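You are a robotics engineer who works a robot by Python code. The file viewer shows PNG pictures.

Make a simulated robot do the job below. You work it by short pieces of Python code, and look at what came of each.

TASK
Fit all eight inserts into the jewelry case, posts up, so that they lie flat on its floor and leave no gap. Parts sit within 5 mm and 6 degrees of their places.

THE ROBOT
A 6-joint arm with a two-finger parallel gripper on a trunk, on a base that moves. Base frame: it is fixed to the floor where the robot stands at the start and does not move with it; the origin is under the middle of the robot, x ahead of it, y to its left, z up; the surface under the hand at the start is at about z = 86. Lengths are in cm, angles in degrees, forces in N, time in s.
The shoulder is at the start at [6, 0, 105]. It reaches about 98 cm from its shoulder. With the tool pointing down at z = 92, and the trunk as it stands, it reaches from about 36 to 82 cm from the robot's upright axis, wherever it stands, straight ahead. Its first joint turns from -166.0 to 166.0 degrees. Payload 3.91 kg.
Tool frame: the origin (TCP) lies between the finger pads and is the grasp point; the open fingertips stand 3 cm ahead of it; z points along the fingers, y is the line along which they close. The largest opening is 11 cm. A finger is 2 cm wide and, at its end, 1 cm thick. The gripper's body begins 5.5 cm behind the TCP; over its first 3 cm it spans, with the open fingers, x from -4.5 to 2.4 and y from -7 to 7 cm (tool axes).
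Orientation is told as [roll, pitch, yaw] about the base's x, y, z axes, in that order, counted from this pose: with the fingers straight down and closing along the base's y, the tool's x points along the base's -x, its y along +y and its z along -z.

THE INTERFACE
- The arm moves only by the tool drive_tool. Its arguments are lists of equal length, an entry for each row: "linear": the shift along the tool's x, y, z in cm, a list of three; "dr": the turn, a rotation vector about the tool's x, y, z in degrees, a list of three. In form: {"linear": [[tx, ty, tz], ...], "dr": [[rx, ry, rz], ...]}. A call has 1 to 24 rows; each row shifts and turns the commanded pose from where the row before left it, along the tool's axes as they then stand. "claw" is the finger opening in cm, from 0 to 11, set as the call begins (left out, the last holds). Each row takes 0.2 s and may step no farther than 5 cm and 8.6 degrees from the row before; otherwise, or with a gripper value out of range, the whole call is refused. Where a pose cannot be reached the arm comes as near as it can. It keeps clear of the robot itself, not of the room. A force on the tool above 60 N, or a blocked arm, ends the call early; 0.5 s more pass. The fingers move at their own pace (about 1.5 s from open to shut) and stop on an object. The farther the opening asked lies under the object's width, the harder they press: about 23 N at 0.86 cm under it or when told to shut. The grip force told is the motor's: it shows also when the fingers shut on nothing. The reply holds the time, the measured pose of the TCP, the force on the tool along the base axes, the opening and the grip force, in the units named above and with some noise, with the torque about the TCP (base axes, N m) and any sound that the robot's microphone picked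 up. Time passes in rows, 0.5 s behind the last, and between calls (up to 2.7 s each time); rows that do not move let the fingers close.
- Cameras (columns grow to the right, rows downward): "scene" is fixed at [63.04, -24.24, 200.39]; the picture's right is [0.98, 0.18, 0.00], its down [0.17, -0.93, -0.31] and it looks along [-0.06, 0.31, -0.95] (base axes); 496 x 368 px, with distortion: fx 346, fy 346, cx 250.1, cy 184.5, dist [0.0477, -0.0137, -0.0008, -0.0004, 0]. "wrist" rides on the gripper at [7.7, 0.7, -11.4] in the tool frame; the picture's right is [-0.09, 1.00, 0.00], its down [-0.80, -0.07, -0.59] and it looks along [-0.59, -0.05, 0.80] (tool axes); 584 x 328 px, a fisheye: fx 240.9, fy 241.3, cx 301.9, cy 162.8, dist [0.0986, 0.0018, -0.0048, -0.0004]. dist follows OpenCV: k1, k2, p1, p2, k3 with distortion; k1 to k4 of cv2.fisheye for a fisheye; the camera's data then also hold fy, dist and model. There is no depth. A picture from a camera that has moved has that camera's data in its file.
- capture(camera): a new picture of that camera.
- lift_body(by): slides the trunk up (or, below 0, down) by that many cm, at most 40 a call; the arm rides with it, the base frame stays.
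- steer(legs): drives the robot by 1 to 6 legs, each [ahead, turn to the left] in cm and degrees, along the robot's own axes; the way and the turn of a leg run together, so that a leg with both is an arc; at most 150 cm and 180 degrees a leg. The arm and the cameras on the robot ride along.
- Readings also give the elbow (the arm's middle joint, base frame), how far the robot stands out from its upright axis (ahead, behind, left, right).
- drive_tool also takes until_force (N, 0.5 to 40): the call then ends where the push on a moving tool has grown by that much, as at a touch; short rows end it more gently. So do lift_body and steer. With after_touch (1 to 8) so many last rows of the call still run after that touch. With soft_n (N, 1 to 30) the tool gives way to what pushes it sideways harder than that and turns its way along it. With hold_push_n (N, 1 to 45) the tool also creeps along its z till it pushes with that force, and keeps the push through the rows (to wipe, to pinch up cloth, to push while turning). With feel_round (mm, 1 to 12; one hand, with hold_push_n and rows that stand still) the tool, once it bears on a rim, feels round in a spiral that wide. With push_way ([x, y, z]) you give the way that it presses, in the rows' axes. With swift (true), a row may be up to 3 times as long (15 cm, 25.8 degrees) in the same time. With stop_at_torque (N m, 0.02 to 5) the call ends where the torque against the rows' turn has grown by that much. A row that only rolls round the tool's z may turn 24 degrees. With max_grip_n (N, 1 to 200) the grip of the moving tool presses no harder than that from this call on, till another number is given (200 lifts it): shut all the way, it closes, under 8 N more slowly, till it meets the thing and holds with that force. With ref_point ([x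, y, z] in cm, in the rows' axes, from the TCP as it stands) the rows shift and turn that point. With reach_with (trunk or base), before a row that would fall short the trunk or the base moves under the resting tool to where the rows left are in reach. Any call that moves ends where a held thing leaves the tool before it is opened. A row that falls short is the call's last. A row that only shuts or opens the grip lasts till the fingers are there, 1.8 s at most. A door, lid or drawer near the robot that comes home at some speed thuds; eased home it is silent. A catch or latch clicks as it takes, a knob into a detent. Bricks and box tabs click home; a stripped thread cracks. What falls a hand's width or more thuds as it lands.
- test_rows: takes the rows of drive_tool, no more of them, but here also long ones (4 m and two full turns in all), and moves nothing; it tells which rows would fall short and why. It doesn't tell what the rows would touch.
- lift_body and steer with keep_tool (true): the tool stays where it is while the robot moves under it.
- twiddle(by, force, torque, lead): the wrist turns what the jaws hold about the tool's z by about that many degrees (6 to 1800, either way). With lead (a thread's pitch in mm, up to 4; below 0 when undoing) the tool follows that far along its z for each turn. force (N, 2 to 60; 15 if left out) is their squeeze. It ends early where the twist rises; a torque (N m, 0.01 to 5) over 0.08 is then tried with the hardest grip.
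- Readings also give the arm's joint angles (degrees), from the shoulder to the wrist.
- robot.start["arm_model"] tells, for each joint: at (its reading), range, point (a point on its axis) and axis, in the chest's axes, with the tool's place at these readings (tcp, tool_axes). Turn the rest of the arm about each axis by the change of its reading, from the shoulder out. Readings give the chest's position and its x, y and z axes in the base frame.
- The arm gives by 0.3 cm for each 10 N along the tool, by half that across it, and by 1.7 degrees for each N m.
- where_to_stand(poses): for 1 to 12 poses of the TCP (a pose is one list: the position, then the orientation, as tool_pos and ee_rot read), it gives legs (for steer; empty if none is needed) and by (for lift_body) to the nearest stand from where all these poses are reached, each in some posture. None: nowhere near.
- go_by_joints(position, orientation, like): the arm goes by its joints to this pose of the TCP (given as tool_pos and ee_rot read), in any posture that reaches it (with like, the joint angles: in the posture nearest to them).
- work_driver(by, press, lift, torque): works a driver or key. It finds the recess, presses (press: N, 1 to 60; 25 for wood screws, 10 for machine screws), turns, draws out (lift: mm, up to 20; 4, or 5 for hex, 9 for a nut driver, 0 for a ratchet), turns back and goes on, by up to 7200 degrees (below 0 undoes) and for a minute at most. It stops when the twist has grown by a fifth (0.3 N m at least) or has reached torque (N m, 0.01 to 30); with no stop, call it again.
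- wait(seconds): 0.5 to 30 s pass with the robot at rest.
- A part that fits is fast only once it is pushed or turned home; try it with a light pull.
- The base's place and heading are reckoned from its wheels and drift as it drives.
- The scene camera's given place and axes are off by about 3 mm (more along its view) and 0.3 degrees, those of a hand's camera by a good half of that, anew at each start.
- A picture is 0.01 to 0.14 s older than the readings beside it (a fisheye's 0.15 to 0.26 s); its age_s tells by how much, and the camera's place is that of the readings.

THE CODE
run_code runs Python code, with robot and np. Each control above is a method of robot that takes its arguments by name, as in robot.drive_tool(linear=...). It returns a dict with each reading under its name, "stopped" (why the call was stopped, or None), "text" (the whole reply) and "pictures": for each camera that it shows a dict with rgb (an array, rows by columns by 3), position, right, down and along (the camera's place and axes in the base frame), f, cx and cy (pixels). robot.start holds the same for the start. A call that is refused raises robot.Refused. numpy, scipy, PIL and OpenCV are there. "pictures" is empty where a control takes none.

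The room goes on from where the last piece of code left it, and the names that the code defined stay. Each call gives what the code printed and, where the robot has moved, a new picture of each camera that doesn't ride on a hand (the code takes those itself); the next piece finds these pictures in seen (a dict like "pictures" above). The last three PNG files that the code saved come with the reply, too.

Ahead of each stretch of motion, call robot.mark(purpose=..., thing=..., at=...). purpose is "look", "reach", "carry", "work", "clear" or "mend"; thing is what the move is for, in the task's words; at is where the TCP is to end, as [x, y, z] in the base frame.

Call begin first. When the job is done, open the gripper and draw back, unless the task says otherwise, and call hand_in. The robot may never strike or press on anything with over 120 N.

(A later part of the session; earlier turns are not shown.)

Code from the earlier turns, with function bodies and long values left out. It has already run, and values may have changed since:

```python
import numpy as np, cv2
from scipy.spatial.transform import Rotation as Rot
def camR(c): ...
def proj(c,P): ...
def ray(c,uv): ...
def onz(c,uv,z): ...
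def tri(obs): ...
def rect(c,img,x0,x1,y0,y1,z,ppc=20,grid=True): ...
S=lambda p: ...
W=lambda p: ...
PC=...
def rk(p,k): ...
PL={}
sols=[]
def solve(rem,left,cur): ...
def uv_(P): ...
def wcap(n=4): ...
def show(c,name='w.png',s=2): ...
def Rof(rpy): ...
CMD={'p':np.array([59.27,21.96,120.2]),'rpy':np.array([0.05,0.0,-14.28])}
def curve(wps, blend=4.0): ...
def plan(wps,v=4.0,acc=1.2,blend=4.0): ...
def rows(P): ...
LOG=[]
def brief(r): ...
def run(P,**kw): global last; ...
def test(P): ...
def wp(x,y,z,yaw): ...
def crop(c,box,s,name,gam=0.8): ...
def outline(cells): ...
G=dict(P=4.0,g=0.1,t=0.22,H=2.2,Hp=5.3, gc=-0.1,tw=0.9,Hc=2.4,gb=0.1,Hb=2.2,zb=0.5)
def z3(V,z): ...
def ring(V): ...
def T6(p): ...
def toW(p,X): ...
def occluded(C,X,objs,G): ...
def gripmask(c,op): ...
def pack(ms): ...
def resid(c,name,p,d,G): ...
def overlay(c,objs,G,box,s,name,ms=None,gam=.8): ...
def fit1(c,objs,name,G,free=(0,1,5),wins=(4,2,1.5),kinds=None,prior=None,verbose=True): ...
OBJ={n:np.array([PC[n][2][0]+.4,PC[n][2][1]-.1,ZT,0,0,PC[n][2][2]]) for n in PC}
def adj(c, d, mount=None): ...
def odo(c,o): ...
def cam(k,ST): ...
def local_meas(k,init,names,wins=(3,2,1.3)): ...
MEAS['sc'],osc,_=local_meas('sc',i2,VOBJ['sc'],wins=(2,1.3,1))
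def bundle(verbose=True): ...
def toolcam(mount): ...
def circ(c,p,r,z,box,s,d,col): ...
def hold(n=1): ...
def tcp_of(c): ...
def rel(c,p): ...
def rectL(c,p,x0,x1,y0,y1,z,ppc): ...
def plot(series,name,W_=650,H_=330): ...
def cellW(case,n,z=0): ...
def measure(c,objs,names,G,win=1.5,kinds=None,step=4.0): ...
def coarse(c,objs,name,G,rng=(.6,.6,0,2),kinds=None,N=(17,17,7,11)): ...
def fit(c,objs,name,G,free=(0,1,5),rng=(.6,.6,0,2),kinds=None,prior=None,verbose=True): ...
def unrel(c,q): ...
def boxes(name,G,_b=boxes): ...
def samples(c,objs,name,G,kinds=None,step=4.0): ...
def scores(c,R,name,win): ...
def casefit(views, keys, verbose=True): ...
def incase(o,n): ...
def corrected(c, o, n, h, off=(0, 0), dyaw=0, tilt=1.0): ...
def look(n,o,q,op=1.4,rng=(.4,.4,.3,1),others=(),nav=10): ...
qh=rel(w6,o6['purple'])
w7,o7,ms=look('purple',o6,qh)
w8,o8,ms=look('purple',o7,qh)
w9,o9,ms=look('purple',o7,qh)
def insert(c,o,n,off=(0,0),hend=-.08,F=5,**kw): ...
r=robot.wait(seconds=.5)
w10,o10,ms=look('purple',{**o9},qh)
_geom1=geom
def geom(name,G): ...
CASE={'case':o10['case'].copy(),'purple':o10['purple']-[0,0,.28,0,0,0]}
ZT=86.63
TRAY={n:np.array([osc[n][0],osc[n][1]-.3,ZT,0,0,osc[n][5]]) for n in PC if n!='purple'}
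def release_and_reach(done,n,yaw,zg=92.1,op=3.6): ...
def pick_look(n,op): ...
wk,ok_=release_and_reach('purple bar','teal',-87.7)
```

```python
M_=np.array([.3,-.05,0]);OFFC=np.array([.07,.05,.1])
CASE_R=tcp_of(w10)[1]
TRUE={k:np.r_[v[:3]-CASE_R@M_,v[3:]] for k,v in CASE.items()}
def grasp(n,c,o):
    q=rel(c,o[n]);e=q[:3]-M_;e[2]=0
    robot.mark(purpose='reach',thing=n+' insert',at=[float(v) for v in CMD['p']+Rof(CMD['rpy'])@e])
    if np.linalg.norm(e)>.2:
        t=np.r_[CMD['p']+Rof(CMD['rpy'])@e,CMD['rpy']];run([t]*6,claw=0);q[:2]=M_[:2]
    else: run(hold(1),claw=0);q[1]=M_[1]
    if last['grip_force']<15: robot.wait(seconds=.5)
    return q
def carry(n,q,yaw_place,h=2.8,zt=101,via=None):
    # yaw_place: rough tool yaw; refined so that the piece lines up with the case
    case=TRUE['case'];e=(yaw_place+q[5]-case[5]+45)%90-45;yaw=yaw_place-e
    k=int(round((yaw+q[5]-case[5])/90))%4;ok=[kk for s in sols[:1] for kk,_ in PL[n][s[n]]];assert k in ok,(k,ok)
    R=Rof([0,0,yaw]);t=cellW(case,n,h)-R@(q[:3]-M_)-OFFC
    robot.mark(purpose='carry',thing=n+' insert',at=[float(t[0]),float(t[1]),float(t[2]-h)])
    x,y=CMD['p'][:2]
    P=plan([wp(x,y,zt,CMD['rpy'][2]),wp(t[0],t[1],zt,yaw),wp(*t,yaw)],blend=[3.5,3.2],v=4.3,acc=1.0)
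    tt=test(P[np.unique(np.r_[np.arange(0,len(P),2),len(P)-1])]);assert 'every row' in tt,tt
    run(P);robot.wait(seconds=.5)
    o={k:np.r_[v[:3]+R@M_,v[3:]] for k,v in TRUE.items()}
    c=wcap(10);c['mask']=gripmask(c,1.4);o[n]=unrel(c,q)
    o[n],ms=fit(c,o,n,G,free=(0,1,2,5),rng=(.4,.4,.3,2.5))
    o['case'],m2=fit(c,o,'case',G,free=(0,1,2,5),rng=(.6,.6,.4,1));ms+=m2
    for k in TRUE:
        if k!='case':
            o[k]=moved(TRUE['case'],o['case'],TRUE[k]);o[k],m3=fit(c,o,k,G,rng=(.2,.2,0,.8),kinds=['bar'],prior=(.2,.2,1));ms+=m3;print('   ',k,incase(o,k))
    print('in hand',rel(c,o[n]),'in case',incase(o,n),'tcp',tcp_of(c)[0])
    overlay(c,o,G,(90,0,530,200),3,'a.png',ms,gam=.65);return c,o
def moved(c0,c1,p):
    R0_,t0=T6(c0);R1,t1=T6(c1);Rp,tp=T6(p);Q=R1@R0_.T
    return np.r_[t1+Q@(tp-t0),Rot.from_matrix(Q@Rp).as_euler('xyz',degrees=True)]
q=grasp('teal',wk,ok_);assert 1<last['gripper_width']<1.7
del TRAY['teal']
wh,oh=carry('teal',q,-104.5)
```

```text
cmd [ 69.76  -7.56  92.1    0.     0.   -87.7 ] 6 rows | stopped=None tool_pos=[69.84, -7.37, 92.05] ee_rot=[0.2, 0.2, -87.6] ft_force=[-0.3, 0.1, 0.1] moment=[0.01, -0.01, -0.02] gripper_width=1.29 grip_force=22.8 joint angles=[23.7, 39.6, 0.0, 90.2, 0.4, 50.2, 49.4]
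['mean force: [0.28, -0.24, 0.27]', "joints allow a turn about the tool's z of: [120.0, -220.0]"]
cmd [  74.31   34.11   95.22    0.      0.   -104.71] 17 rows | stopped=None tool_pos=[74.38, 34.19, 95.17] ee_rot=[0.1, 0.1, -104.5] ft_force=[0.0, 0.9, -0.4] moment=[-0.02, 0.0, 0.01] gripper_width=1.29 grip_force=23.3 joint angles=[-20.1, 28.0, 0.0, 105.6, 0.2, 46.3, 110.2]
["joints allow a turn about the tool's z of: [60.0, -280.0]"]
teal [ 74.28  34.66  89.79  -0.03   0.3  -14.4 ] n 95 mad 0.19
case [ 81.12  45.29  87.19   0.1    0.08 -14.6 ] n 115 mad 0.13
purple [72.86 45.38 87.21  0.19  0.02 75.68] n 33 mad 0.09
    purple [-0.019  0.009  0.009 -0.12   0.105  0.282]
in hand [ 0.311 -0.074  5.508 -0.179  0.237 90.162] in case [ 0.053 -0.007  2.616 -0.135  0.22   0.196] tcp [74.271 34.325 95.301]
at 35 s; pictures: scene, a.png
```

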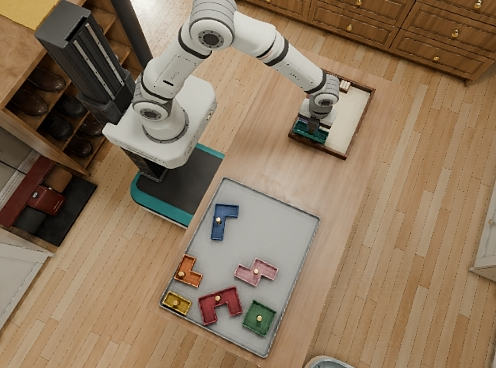

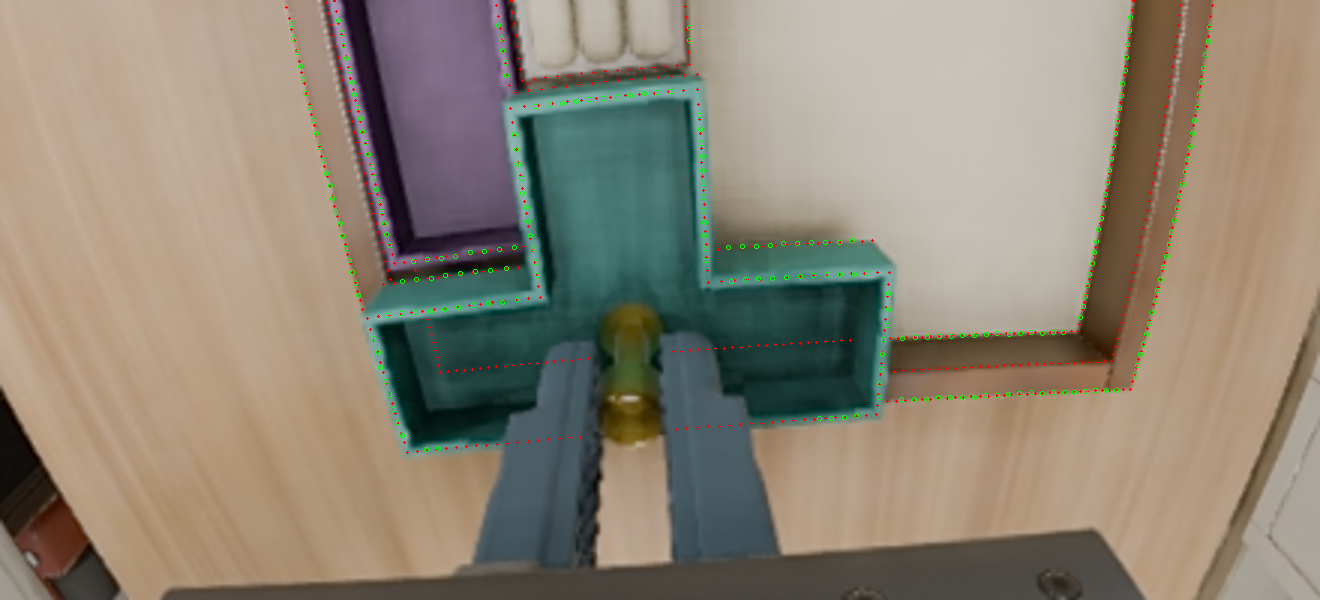

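```python
def seat(c,o,n,off=(0,0),F=6,hend=-.1):
    z_off=last['tool_pos'][2]-CMD['p'][2]
    q=rel(c,o[n]);r=insert(c,o,n,off=off,hend=hend,F=F)
    if r['stopped']: CMD['p'][2]=max(CMD['p'][2],r['tool_pos'][2]-.1)
    r=robot.wait(seconds=.5);print('force',r['ft_force'],r['moment'],[l for l in r['text'].split('\n') if 'mean' in l or 'sound' in l])
    c2=wcap(10);c2['mask']=gripmask(c2,1.4);o2={k:v.copy() for k,v in o.items()};o2[n]=unrel(c2,q)
    o2[n],ms=fit(c2,o2,n,G,free=(0,1,2,5),rng=(.25,.25,.3,1.5),kinds=['bar'])
    o2['case'],m2=fit(c2,o2,'case',G,free=(0,1,2,5),rng=(.4,.4,.3,1));ms+=m2
    for k in o:
        if k not in('case',n):
            o2[k]=moved(o['case'],o2['case'],o[k]);o2[k],m3=fit(c2,o2,k,G,rng=(.2,.2,0,.8),kinds=['bar'],prior=(.2,.2,1),verbose=False);ms+=m3;print('   ',k,incase(o2,k),len(m3))
    print('in hand',rel(c2,o2[n]),'in case',incase(o2,n))
    overlay(c2,o2,G,(70,0,550,200),3,'a.png',None,gam=.65);return c2,o2
def commit(c,o):
    R=tcp_of(c)[1]
    for k,v in o.items(): TRUE[k]=np.r_[v[:3]-R@M_,v[3:]]
ws,os_=seat(wh,oh,'teal',off=(.02,0))
```

```text
correction [-0.043  0.011 -0.     0.11   0.068 -0.196]
cmd [  74.27   34.13   92.5     0.11    0.07 -104.9 ] 12 rows | stopped=None tool_pos=[74.33, 34.12, 92.62] ee_rot=[0.2, 0.1, -104.5] ft_force=[0.3, -1.9, 3.8] moment=[0.01, -0.01, -0.01] gripper_width=1.29 grip_force=23.1 joint angles=[-20.1, 30.3, 0.0, 106.7, 0.2, 42.8, 110.1]
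["joints allow a turn about the tool's z of: [60.0, -280.0]"]
force [0.2, -1.4, 3.0] [-0.02, 0.02, 0.0] ['mean force: [0.04, -1.05, 2.88]']
teal [ 74.36  34.52  87.17   0.01   0.19 -14.36] n 78 mad 0.12
case [ 81.25  45.19  87.16   0.1    0.08 -14.55] n 158 mad 0.15
    purple [-0.011  0.     0.009 -0.119  0.105 -0.021] 53
in hand [ 0.306 -0.062  5.503 -0.179  0.237 90.205] in case [ 0.011 -0.068  0.024 -0.092  0.113  0.195]
at 39 s; pictures: scene, a.png
```

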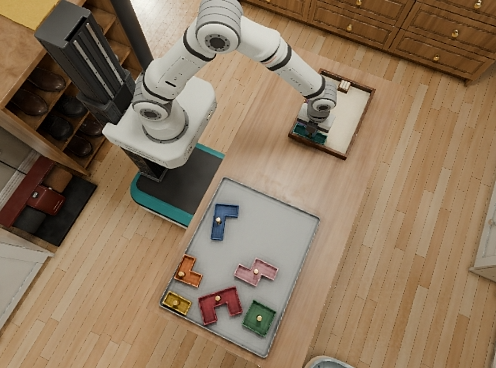

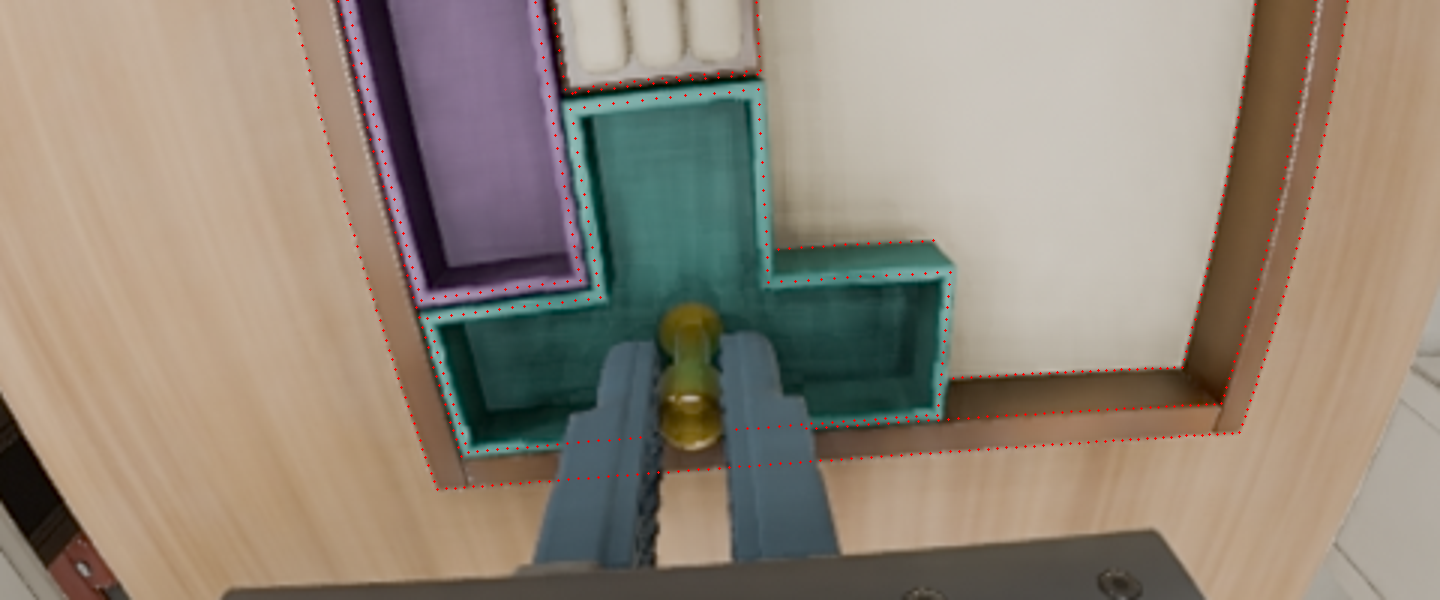

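```python
commit(ws,os_)
for n in TRAY: TRAY[n]=np.array([OBJ[n][0]-.15,OBJ[n][1]+.23,86.7,0,0,OBJ[n][5]+.15])
wk,ok_=release_and_reach('teal T','pink',-105.1)
```

```text
cmd [  74.27   34.13   92.5     0.11    0.07 -104.9 ] 1 rows | stopped=None tool_pos=[74.29, 34.19, 92.49] ee_rot=[0.1, 0.2, -104.8] ft_force=[-0.7, -0.1, -0.4] moment=[-0.02, 0.01, -0.02] gripper_width=3.58 grip_force=0.0 joint angles=[-20.1, 30.4, 0.0, 106.7, 0.2, 42.6, 110.4]
['mean force: [0.06, -0.28, 1.5]', "joints allow a turn about the tool's z of: [60.0, -280.0]"]
cmd [  64.07  -16.15   92.1     0.      0.   -105.1 ] 19 rows | stopped=None tool_pos=[64.29, -16.21, 92.11] ee_rot=[0.1, 0.2, -104.8] ft_force=[0.5, 0.4, -0.3] moment=[0.0, -0.01, -0.03] gripper_width=3.58 grip_force=0.1 joint angles=[33.4, 41.7, 0.0, 86.1, 0.3, 52.2, 56.9]
["joints allow a turn about the tool's z of: [110.0, -230.0]"]
pink [ 64.23 -15.74  86.65   0.     0.   -14.94] n 101 mad 0.19
rel [ 0.445 -0.06   5.593 -0.211  0.095 89.875] tcp [ 64.163 -16.199  92.241]
at 44 s; pictures: scene, a.png
```

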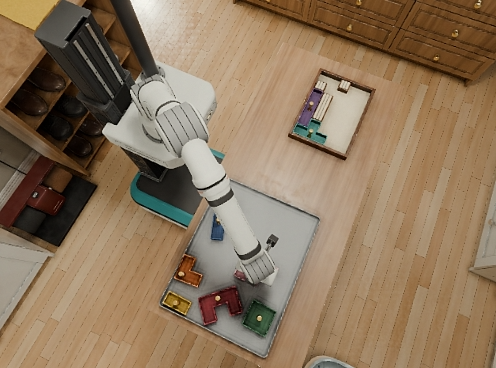

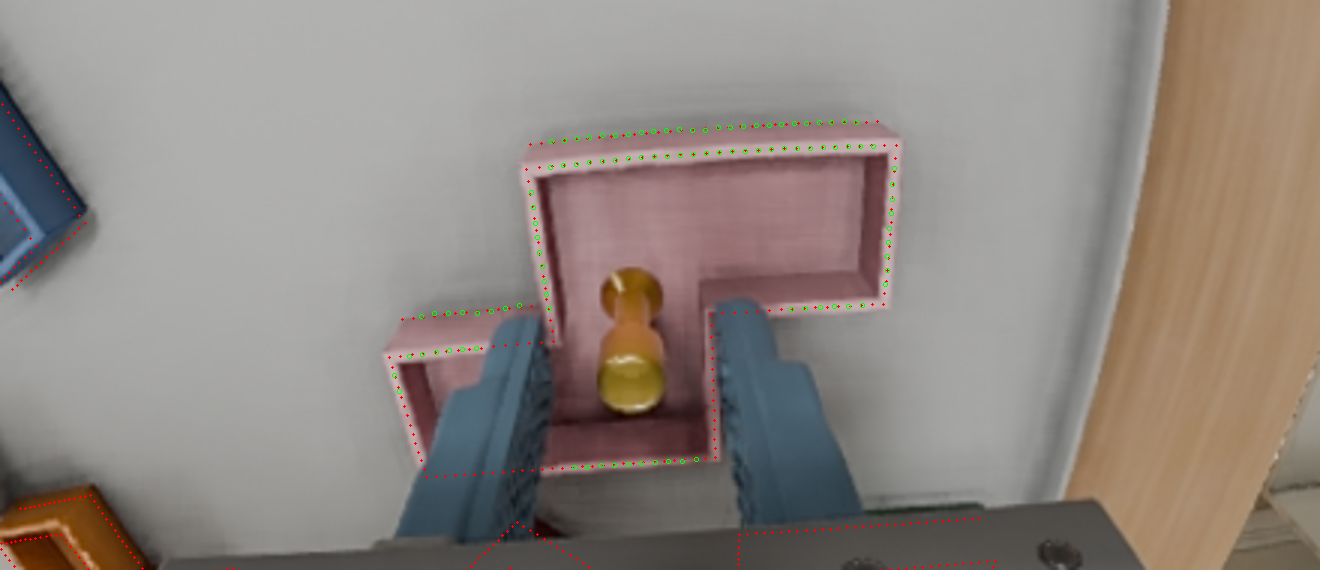

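```python
q=grasp('pink',wk,ok_);assert 1<last['gripper_width']<1.7
del TRAY['pink']
wh,oh=carry('pink',q,-14.5,h=2.9)
```

```text
cmd [  64.07  -16.15   92.1     0.      0.   -105.1 ] 1 rows | stopped=None tool_pos=[64.06, -16.14, 92.14] ee_rot=[0.1, 0.2, -104.8] ft_force=[-0.8, -0.1, 0.1] moment=[-0.02, -0.04, -0.04] gripper_width=1.27 grip_force=23.2 joint angles=[33.5, 41.6, 0.0, 86.2, 0.3, 52.1, 56.8]
['mean force: [-0.12, 0.01, 0.0]', "joints allow a turn about the tool's z of: [110.0, -230.0]"]
cmd [ 81.22  36.55  95.54   0.     0.   -14.43] 20 rows | stopped=None tool_pos=[81.18, 36.62, 95.56] ee_rot=[0.0, 0.1, -14.1] ft_force=[0.4, -0.4, -0.6] moment=[0.0, 0.02, -0.01] gripper_width=1.3 grip_force=23.1 joint angles=[-21.8, 36.2, 0.0, 90.2, 0.1, 53.7, 21.6]
["joints allow a turn about the tool's z of: [150.0, -190.0]"]
pink [80.67 36.66 90.11 -0.06  0.02 75.61] n 105 mad 0.19
case [ 80.9   44.9   87.15   0.1    0.08 -14.31] n 184 mad 0.14
purple too few 0
    purple [-0.011  0.     0.009 -0.119  0.105 -0.021]
teal [ 73.98  34.25  87.16   0.01   0.19 -14.84] n 32 mad 0.12
    teal [-0.07  -0.035  0.024 -0.09   0.113 -0.534]
in hand [ 0.497 -0.072  5.593 -0.211  0.094 89.783] in case [-0.191 -0.039  2.974 -0.125 -0.136 -0.086] tcp [81.178 36.597 95.698]
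at 50 s; pictures: scene, a.png
```

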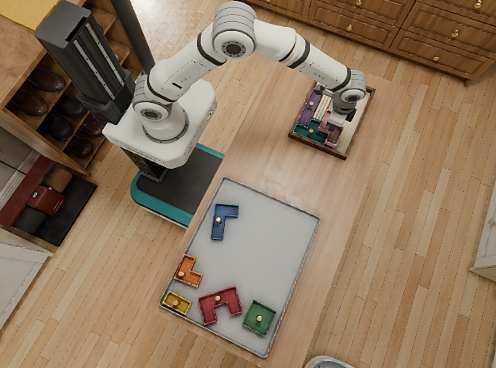

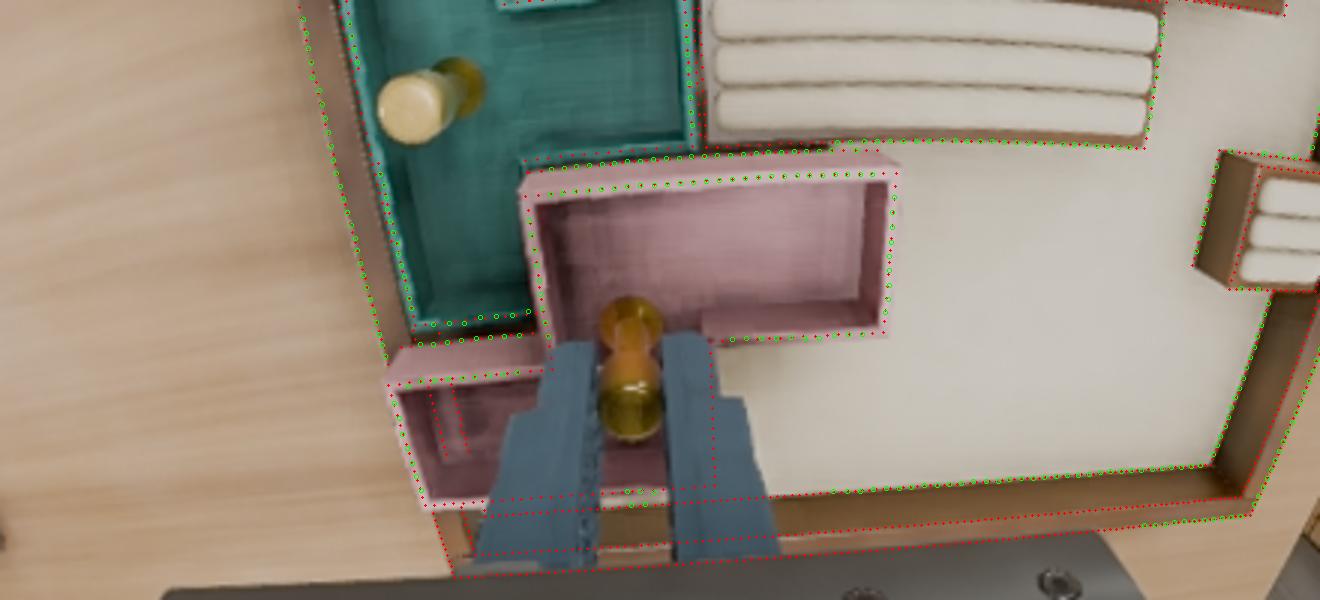

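```python
ws,os_=seat(wh,oh,'pink',off=(.01,.02))
```

```text
correction [ 0.214  0.001 -0.001  0.063  0.068  0.086]
cmd [ 81.44  36.55  92.46   0.06   0.07 -14.34] 14 rows | stopped=None tool_pos=[81.29, 36.67, 92.68] ee_rot=[0.1, 0.2, -14.1] ft_force=[0.1, 0.0, 3.1] moment=[-0.02, 0.03, -0.01] gripper_width=1.3 grip_force=23.3 joint angles=[-21.7, 38.7, 0.0, 90.8, 0.2, 50.6, 21.5]
["joints allow a turn about the tool's z of: [150.0, -190.0]"]
force [-1.5, 0.1, 4.5] [0.02, 0.1, -0.05] ['mean force: [0.59, -0.07, 4.41]']
pink [80.82 36.6  87.14  0.09  0.12 75.71] n 72 mad 0.1
case [ 80.83  44.81  87.11   0.1    0.08 -14.39] n 181 mad 0.19
purple too few 0
    purple [-0.011  0.     0.009 -0.119  0.105 -0.021] 0
    teal [-0.027 -0.03   0.024 -0.09   0.113 -0.421] 53
in hand [ 0.481 -0.066  5.589 -0.211  0.095 89.951] in case [ 0.029  0.043  0.053 -0.222  0.011  0.096]
at 53 s; pictures: scene, a.png
```

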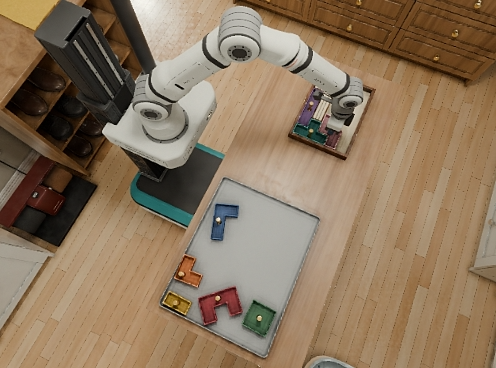

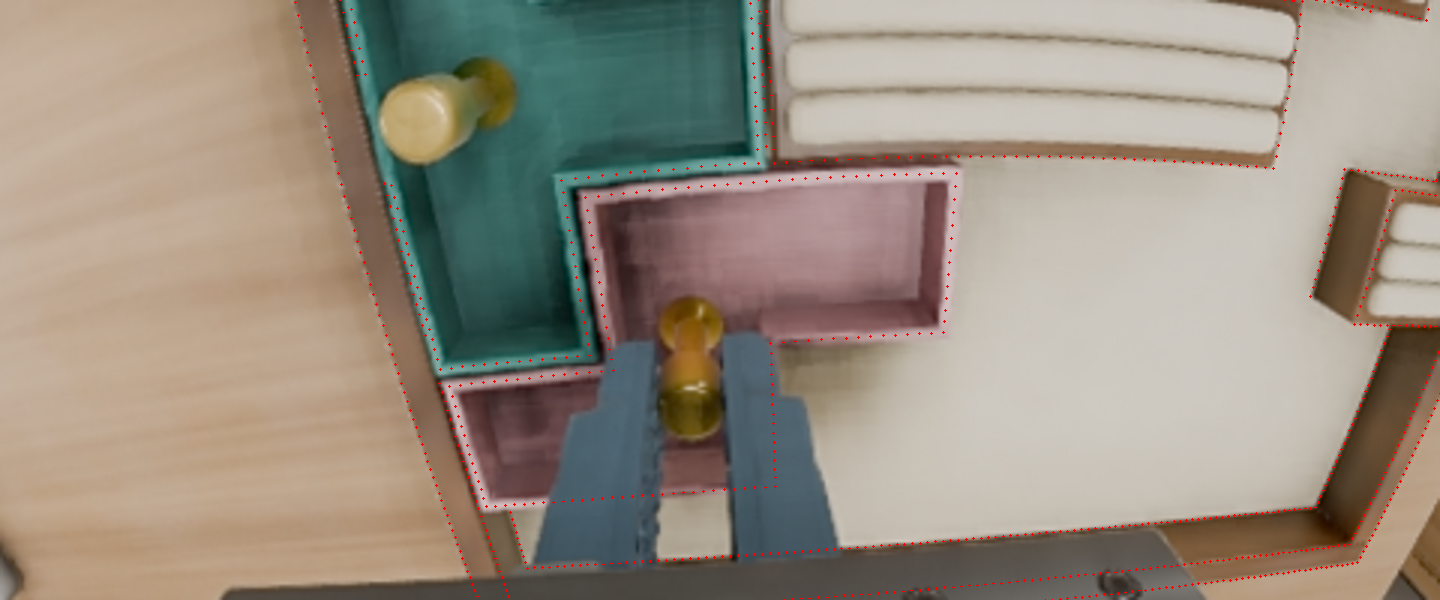

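```python
commit(ws,os_)
wk,ok_=release_and_reach('pink S','blue',4.8)
```

```text
cmd [ 81.44  36.55  92.46   0.06   0.07 -14.34] 1 rows | stopped=None tool_pos=[81.31, 36.67, 92.64] ee_rot=[0.1, 0.2, -14.1] ft_force=[0.8, 0.3, 0.2] moment=[-0.01, 0.03, -0.02] gripper_width=3.58 grip_force=0.0 joint angles=[-21.7, 38.8, 0.0, 90.8, 0.2, 50.6, 21.6]
['mean force: [-0.08, 0.08, 0.24]', "joints allow a turn about the tool's z of: [150.0, -190.0]"]
cmd [49.04 -2.38 92.1   0.    0.    4.8 ] 19 rows | stopped=None tool_pos=[49.11, -2.32, 91.93] ee_rot=[0.3, 0.0, 5.1] ft_force=[-0.2, 0.2, 0.2] moment=[-0.02, -0.02, 0.01] gripper_width=3.58 grip_force=0.1 joint angles=[35.9, 19.9, 0.0, 126.6, 0.2, 33.6, -55.4]
["joints allow a turn about the tool's z of: [220.0, -110.0]"]
blue [49.08 -2.59 86.58  0.    0.    4.97] n 93 mad 0.11
rel [ 0.143 -0.135  5.457 -0.14   0.062 -0.083] tcp [49.202 -2.46  92.037]
at 59 s; pictures: scene, a.png
```

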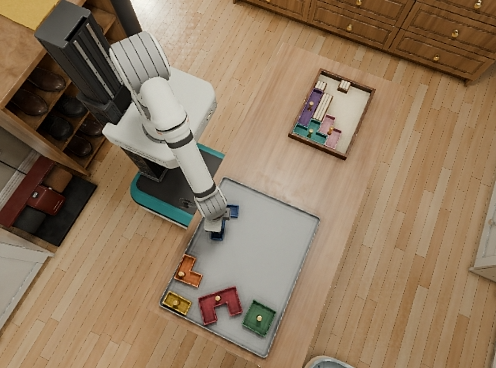

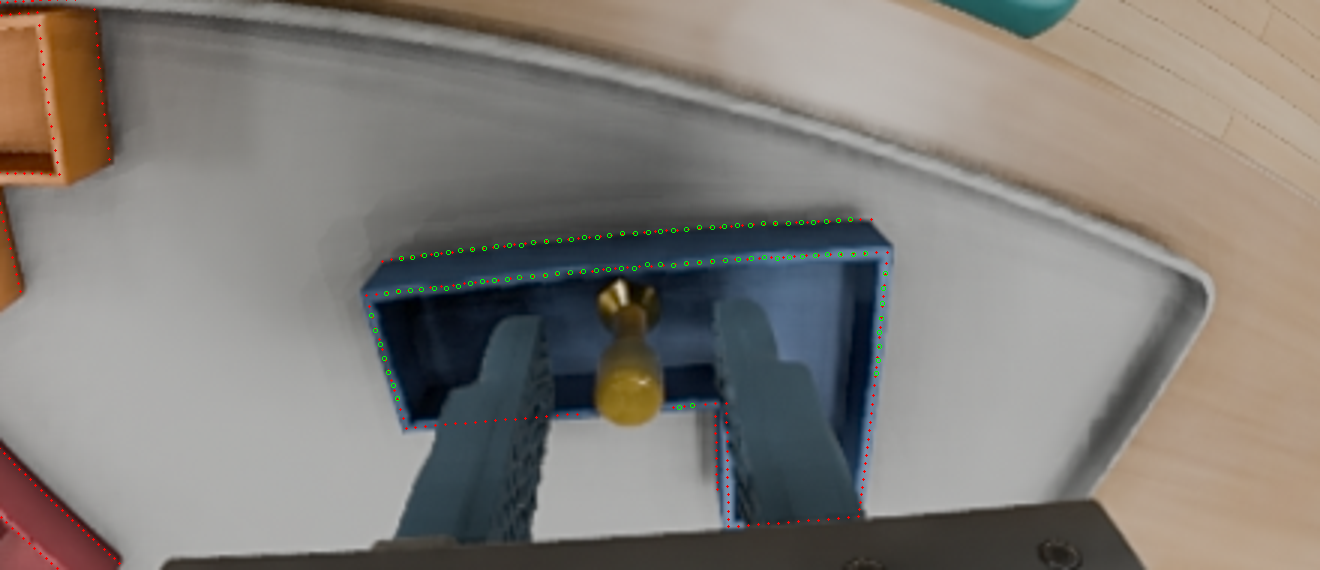

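```python
q=grasp('blue',wk,ok_);assert 1<last['gripper_width']<1.7
del TRAY['blue']
wh,oh=carry('blue',q,-14.4,h=2.9)
```

```text
cmd [49.04 -2.38 92.1   0.    0.    4.8 ] 1 rows | stopped=None tool_pos=[49.13, -2.33, 91.94] ee_rot=[0.3, 0.0, 5.1] ft_force=[0.1, 0.3, 0.7] moment=[0.03, 0.0, 0.0] gripper_width=1.25 grip_force=22.9 joint angles=[35.9, 19.9, 0.0, 126.6, 0.2, 33.6, -55.4]
['mean force: [0.13, -0.14, 0.58]', "joints allow a turn about the tool's z of: [220.0, -110.0]"]
cmd [ 81.91  48.64  95.37   0.     0.   -14.31] 21 rows | stopped=None tool_pos=[81.89, 48.69, 95.36] ee_rot=[-0.1, -0.1, -14.2] ft_force=[0.0, -0.3, -0.3] moment=[0.0, 0.04, -0.03] gripper_width=1.25 grip_force=23.0 joint angles=[-32.8, 40.7, 0.0, 82.1, 0.0, 57.2, 32.8]
["joints allow a turn about the tool's z of: [140.0, -200.0]"]
blue [ 81.73  48.65  89.85  -0.19   0.12 -14.49] n 101 mad 0.09
case [ 80.87  44.89  87.02   0.1    0.08 -14.45] n 158 mad 0.14
purple [72.63 45.   87.03  0.19  0.02 75.82] n 55 mad 0.09
    purple [-0.001  0.051  0.009 -0.12   0.105  0.266]
teal [ 74.03  34.22  87.03   0.01   0.19 -14.66] n 52 mad 0.1
    teal [ 0.04  -0.038  0.024 -0.091  0.113 -0.215]
pink [80.88 36.69 87.05  0.09  0.12 75.58] n 56 mad 0.18
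    pink [ 0.063  0.061  0.053 -0.222  0.011  0.029]
in hand [ 0.137 -0.066  5.47  -0.14   0.062 -0.247] in case [-0.103 -0.142  2.83  -0.294  0.038 -0.045] tcp [81.887 48.679 95.323]
at 65 s; pictures: scene, a.png
```

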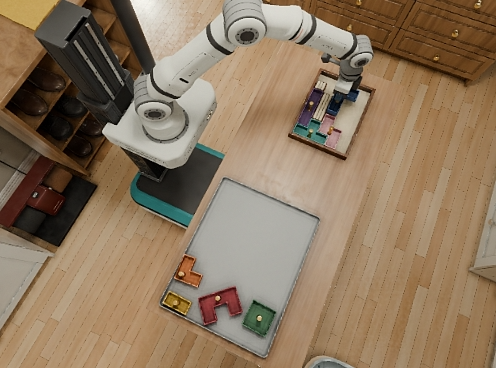

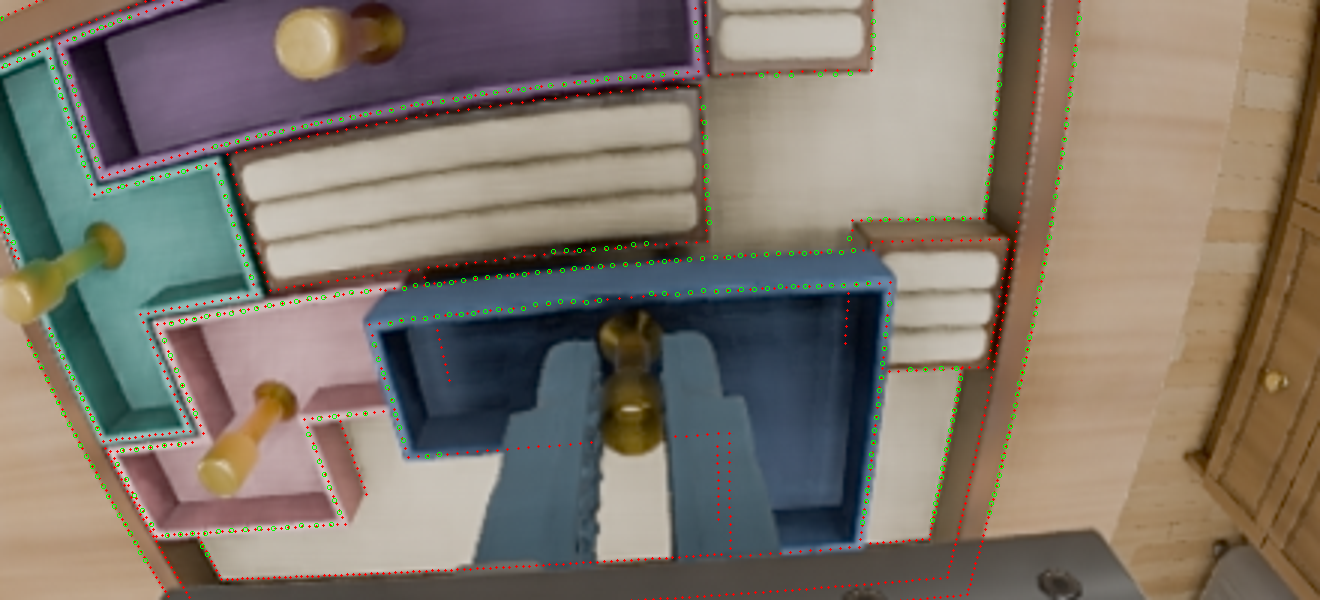

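```python
ws,os_=seat(wh,oh,'blue',off=(-.02,.05))
```

```text
correction [ 0.123  0.152  0.     0.147 -0.02   0.044]
cmd [ 82.03  48.79  92.44   0.15  -0.02 -14.26] 13 rows | stopped=None tool_pos=[81.92, 48.89, 92.68] ee_rot=[0.0, -0.1, -14.2] ft_force=[-0.7, 0.2, -0.2] moment=[0.02, 0.06, 0.02] gripper_width=1.25 grip_force=23.1 joint angles=[-33.0, 43.0, 0.0, 82.8, 0.1, 54.3, 32.9]
["joints allow a turn about the tool's z of: [140.0, -200.0]"]
force [0.8, 0.1, 0.5] [0.0, -0.02, 0.03] ['mean force: [0.2, 0.18, 0.6]']
blue [ 81.89  48.84  87.14  -0.13   0.13 -14.52] n 63 mad 0.1
case [ 80.91  44.84  87.16   0.1    0.08 -14.62] n 138 mad 0.11
    purple [-0.051  0.056  0.009 -0.12   0.105  0.349] 75
    teal [-0.002 -0.028  0.024 -0.091  0.113 -0.185] 77
    pink [ 0.032  0.092  0.053 -0.223  0.01   0.371] 59
in hand [ 0.117 -0.047  5.496 -0.14   0.062 -0.223] in case [-0.054  0.119 -0.027 -0.23   0.053  0.097]
at 69 s; pictures: scene, a.png
```

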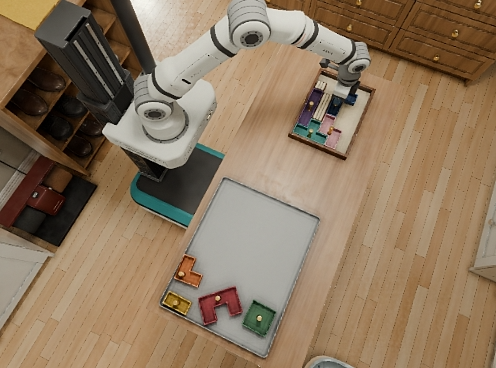

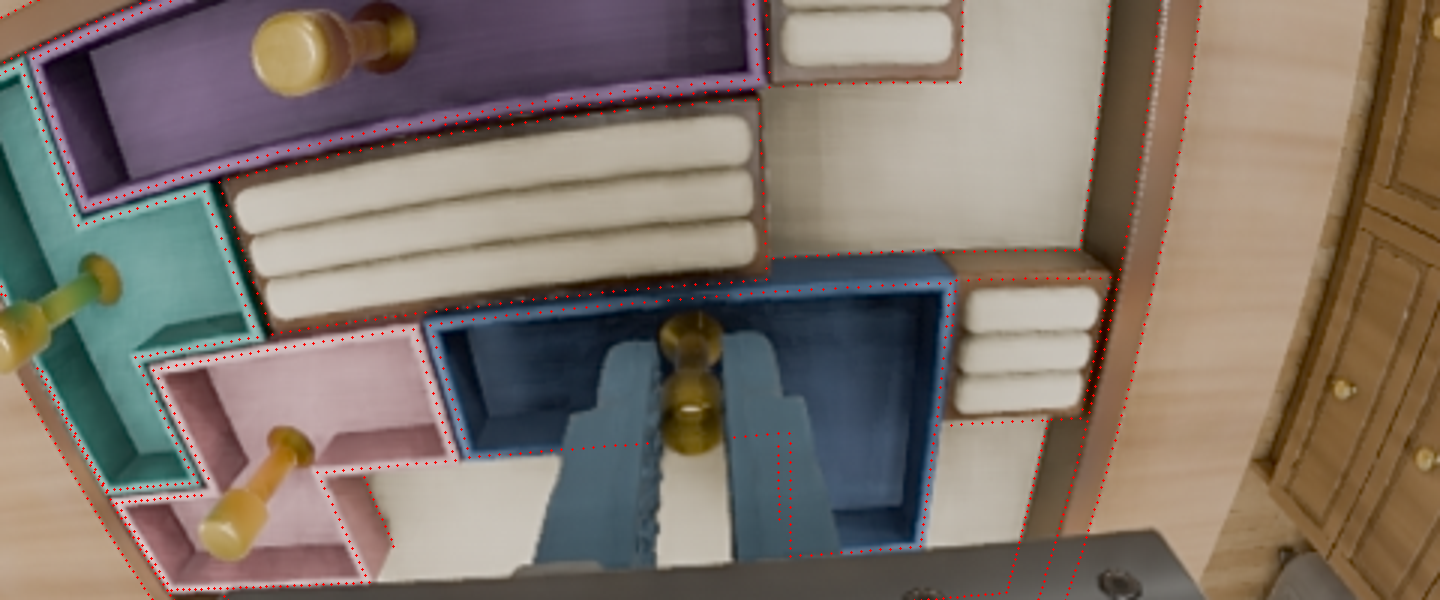

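```python
commit(ws,os_)
wk,ok_=release_and_reach('blue J','red',28.3)
```

```text
cmd [ 82.03  48.79  92.44   0.15  -0.02 -14.26] 1 rows | stopped=None tool_pos=[82.0, 48.77, 92.52] ee_rot=[0.0, 0.0, -14.2] ft_force=[0.5, -0.6, -0.6] moment=[0.02, 0.0, 0.01] gripper_width=3.56 grip_force=0.0 joint angles=[-33.0, 43.1, 0.0, 82.8, 0.1, 54.2, 32.9]
['mean force: [-0.09, -0.45, 1.31]', "joints allow a turn about the tool's z of: [140.0, -200.0]"]
cmd [ 67.98  11.22 100.5    0.     0.     7.11] 13 rows | stopped=None tool_pos=[67.95, 10.97, 100.54] ee_rot=[0.2, -0.2, 7.2] ft_force=[-0.1, 0.3, -0.1] moment=[0.03, 0.02, 0.02] gripper_width=3.56 grip_force=0.0 joint angles=[7.6, 20.0, 0.0, 108.8, 0.4, 51.1, -29.4]
["joints allow a turn about the tool's z of: [200.0, -140.0]"]
cmd [ 54.05 -26.03  92.1    0.     0.    28.3 ] 13 rows | stopped=None tool_pos=[54.3, -26.2, 91.9] ee_rot=[-0.1, -0.1, 28.2] ft_force=[-0.6, -0.9, -0.3] moment=[-0.01, -0.01, -0.01] gripper_width=3.56 grip_force=0.0 joint angles=[46.1, 44.7, 0.0, 80.4, 0.1, 54.9, -88.7]
["joints allow a turn about the tool's z of: [260.0, -80.0]"]
red [ 54.04 -26.05  86.59   0.     0.    28.18] n 64 mad 0.11
rel [ 0.148  0.177  5.392 -0.033  0.     0.064] tcp [ 54.258 -26.143  91.98 ]
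at 76 s; pictures: scene, a.png
```

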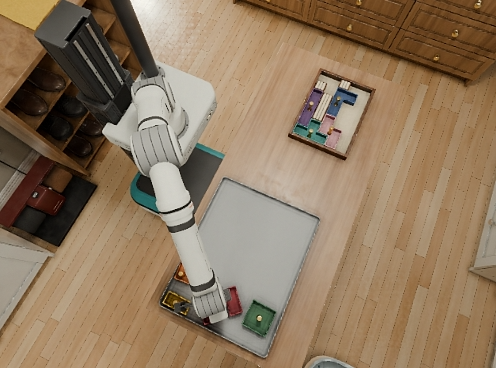

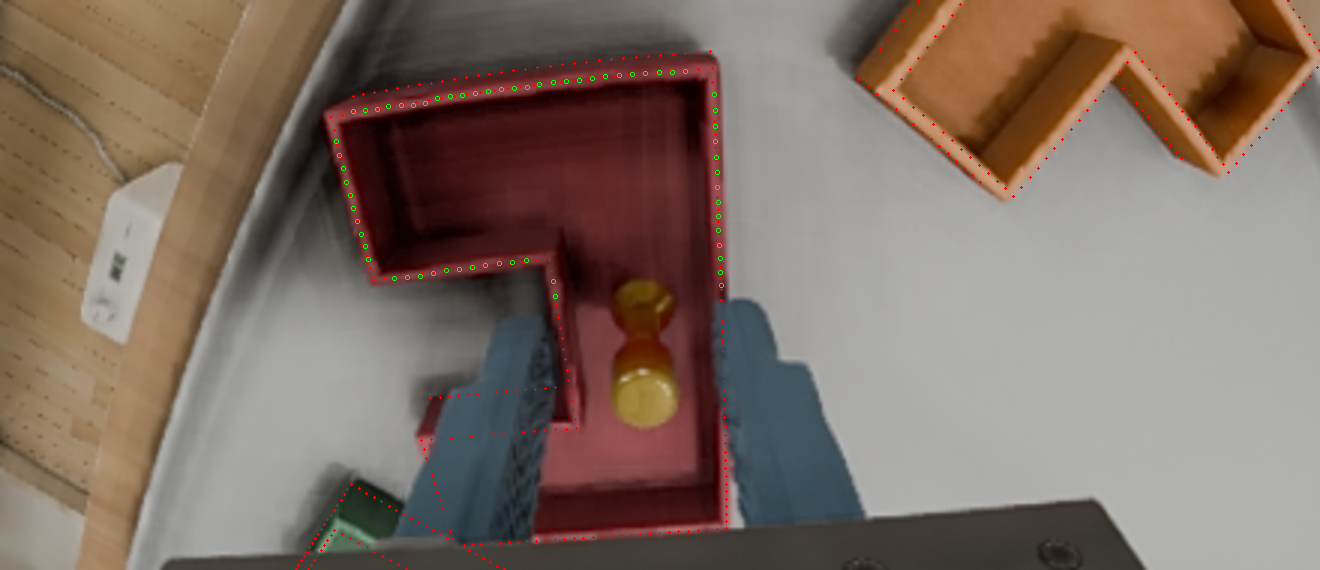

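```python
_plan0=plan
def plan(wps,v=4.0,acc=1.2,blend=4.0):
    for k in range(12):
        P=_plan0(wps,v+.2*k,acc+.06*k,blend)
        if len(P)<=24: break
    return P
_run0=run
def run(P,**kw):
    lin,dr=rows(np.array(P,float))
    if np.linalg.norm(lin,axis=1).max()>4.98 or np.linalg.norm(dr,axis=1).max()>8.55: kw['swift']=True;print('swift')
    return _run0(P,**kw)
q=grasp('red',wk,ok_);assert 1<last['gripper_width']<1.7
del TRAY['red']
wh,oh=carry('red',q,-104.5,h=2.9,zt=101.5)
```

```text
cmd [ 54.07 -25.75  92.1    0.     0.    28.3 ] 6 rows | stopped=None tool_pos=[54.31, -25.78, 92.02] ee_rot=[-0.1, -0.1, 28.2] ft_force=[-0.6, 0.1, 0.1] moment=[0.0, -0.01, 0.0] gripper_width=1.29 grip_force=22.8 joint angles=[46.0, 44.4, 0.0, 81.0, 0.1, 54.6, -88.5]
['mean force: [-0.15, 0.02, 0.19]', "joints allow a turn about the tool's z of: [260.0, -80.0]"]
cmd [  90.9    50.48   95.36    0.      0.   -104.69] 24 rows | stopped=None tool_pos=[90.84, 50.62, 95.32] ee_rot=[-0.1, 0.3, -104.5] ft_force=[-0.4, -0.3, -0.7] moment=[0.0, -0.01, 0.02] gripper_width=1.29 grip_force=23.4 joint angles=[-31.9, 55.3, 0.0, 54.0, 0.3, 70.6, 121.9]
["joints allow a turn about the tool's z of: [50.0, -290.0]"]
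red [  90.95   50.96   89.93   -0.16    0.27 -104.42] n 71 mad 0.19
case [ 81.23  45.24  87.13   0.1    0.08 -14.64] n 92 mad 0.1
purple [72.95 45.32 87.15  0.19  0.02 75.72] n 23 mad 0.12
    purple [-0.035 -0.022  0.009 -0.12   0.105  0.355]
teal too few 0
    teal [-0.002 -0.028  0.024 -0.091  0.113 -0.185]
pink too few 0
    pink [ 0.032  0.092  0.053 -0.223  0.01   0.371]
blue [ 82.19  49.15  87.11  -0.13   0.13 -14.3 ] n 22 mad 0.07
    blue [-0.058  0.02  -0.027 -0.231  0.053  0.341]
in hand [ 0.286 -0.094  5.542 -0.033  0.001 -0.037] in case [-0.042 -0.002  2.794  0.173  0.082  0.225] tcp [90.979 50.634 95.465]
at 83 s; pictures: scene, a.png
```

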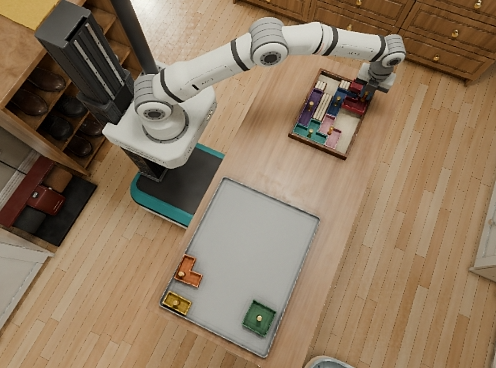

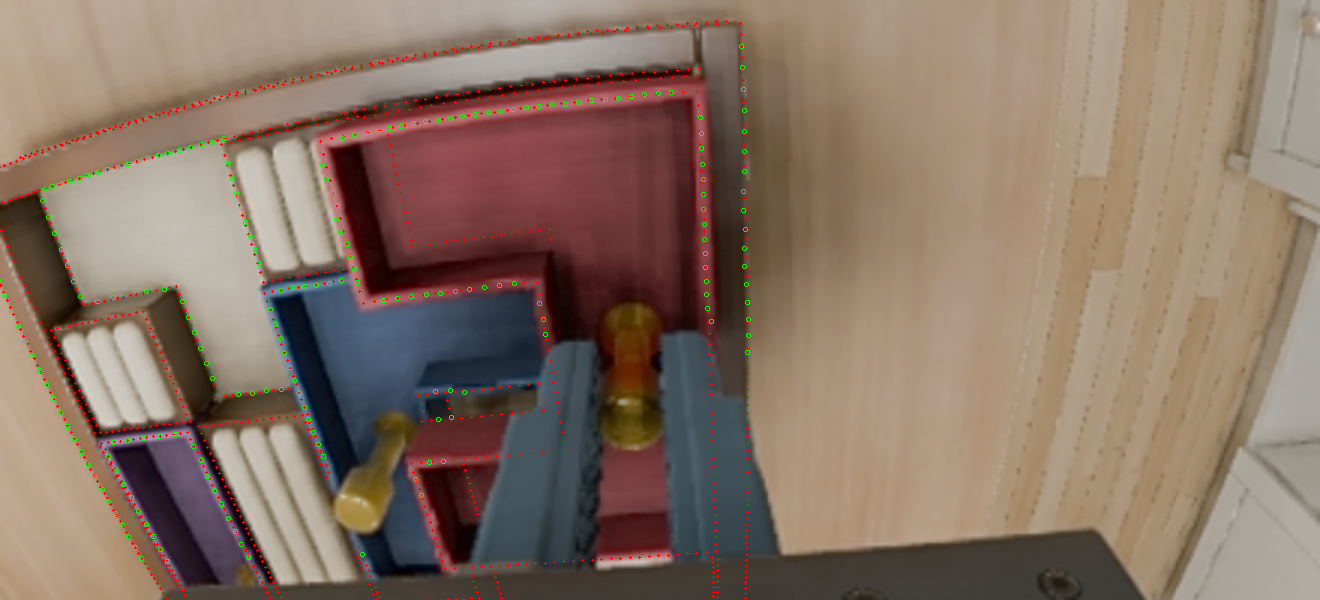

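```python
p,ms=fit(wh,oh,'red',G,free=(0,1,2,3,4,5),rng=None);e=incase({**oh,'red':p},'red');print(e,rel(wh,p))
if np.abs(e[3:5]).max()<1.2:
    ws,os_=seat(wh,oh,'red',off=(-.03,.02))
```

```text
red [  90.89   51.03   89.83   -2.02    1.38 -104.61] n 71 mad 0.14
[-0.115  0.044  2.697  1.282  1.939  0.033] [ 0.333 -0.167  5.638 -1.89   1.111 -0.229]
at 83 s; pictures: none, as the robot has not moved
```

```python
p0,ms0=fit(wk,ok_,'red',G,free=(0,1,2,3,4,5),rng=None);print(rel(wk,p0))
for c,o,ms in((wk,ok_,ms0),(wh,oh,ms)):
    d=pack(ms)['red'];r=resid(c,'red',o['red'],d,G);K=geom('red',G)[2]
    print({f'{K[k]}{k}':(int((d['k']==k).sum()),r[d['k']==k][[0,-1]].round(2).tolist(),round(float(np.median(r[d['k']==k])),2)) for k in np.unique(d['k'])})
overlay(wh,oh,G,(185,10,350,200),6,'a.png',ms,gam=.6)
```

```text
red [ 54.07 -26.13  86.39  -2.23   0.77  27.92] n 64 mad 0.12
[ 0.162  0.102  5.588 -2.262  0.765 -0.201]
{'bar0': (10, [0.12, -0.08], 0.1), 'bar1': (11, [0.48, -0.45], -0.11), 'bar2': (2, [0.02, -0.17], -0.08), 'bar6': (14, [-0.12, 0.34], 0.0), 'bar7': (27, [-0.32, 0.38], -0.02)}
{'bar0': (10, [1.12, 0.02], 0.52), 'bar1': (11, [0.18, -0.22], 0.03), 'bar2': (3, [0.38, 0.01], 0.1), 'bar3': (2, [-0.11, -0.37], -0.24), 'bar4': (2, [0.32, 0.12], 0.22), 'bar6': (14, [0.81, 0.75], 0.02), 'bar7': (27, [0.42, -0.39], 0.01), 'foot11': (2, [0.39, 0.34], 0.36)}
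at 83 s; pictures: a.png
```

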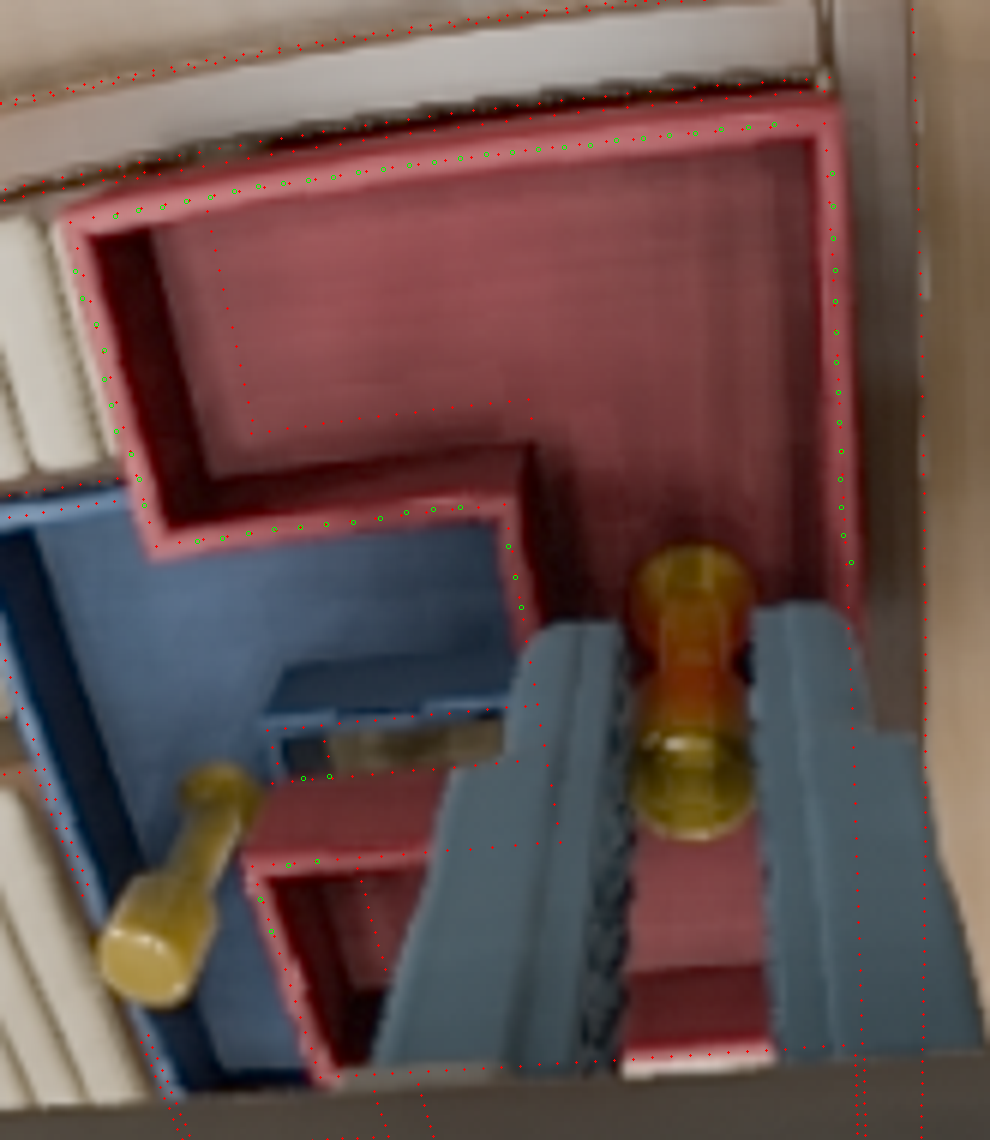

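```python
ws,os_=seat(wh,oh,'red',off=(-.02,.03))
```

```text
correction [ 0.027  0.035  0.001  0.041 -0.087 -0.225]
cmd [  90.93   50.52   92.47    0.04   -0.09 -104.91] 13 rows | stopped=None tool_pos=[90.9, 50.57, 92.61] ee_rot=[0.0, 0.1, -104.8] ft_force=[0.4, 1.4, 1.8] moment=[-0.1, 0.04, 0.01] gripper_width=1.29 grip_force=23.5 joint angles=[-32.0, 56.9, 0.0, 55.4, 0.1, 67.7, 122.5]
["joints allow a turn about the tool's z of: [50.0, -290.0]"]
force [0.1, 0.5, 1.0] [-0.03, 0.0, 0.02] ['mean force: [0.0, 0.34, 0.67]']
red [  90.9    50.99   87.09   -0.15   -0.07 -104.8 ] n 35 mad 0.21
case [ 81.31  45.08  87.19   0.1    0.08 -14.28] n 108 mad 0.21
    purple [-0.051  0.212  0.008 -0.121  0.105  0.555] 16
teal too few 0
    teal [-0.002 -0.028  0.024 -0.091  0.113 -0.185] 0
pink too few 0
    pink [ 0.032  0.092  0.053 -0.223  0.01   0.371] 0
    blue [-0.17   0.18  -0.028 -0.228  0.055 -0.688] 47
in hand [ 0.294 -0.11   5.545 -0.032  0.     0.14 ] in case [-0.169  0.091 -0.107 -0.165  0.068 -0.517]
at 87 s; pictures: scene, a.png
```

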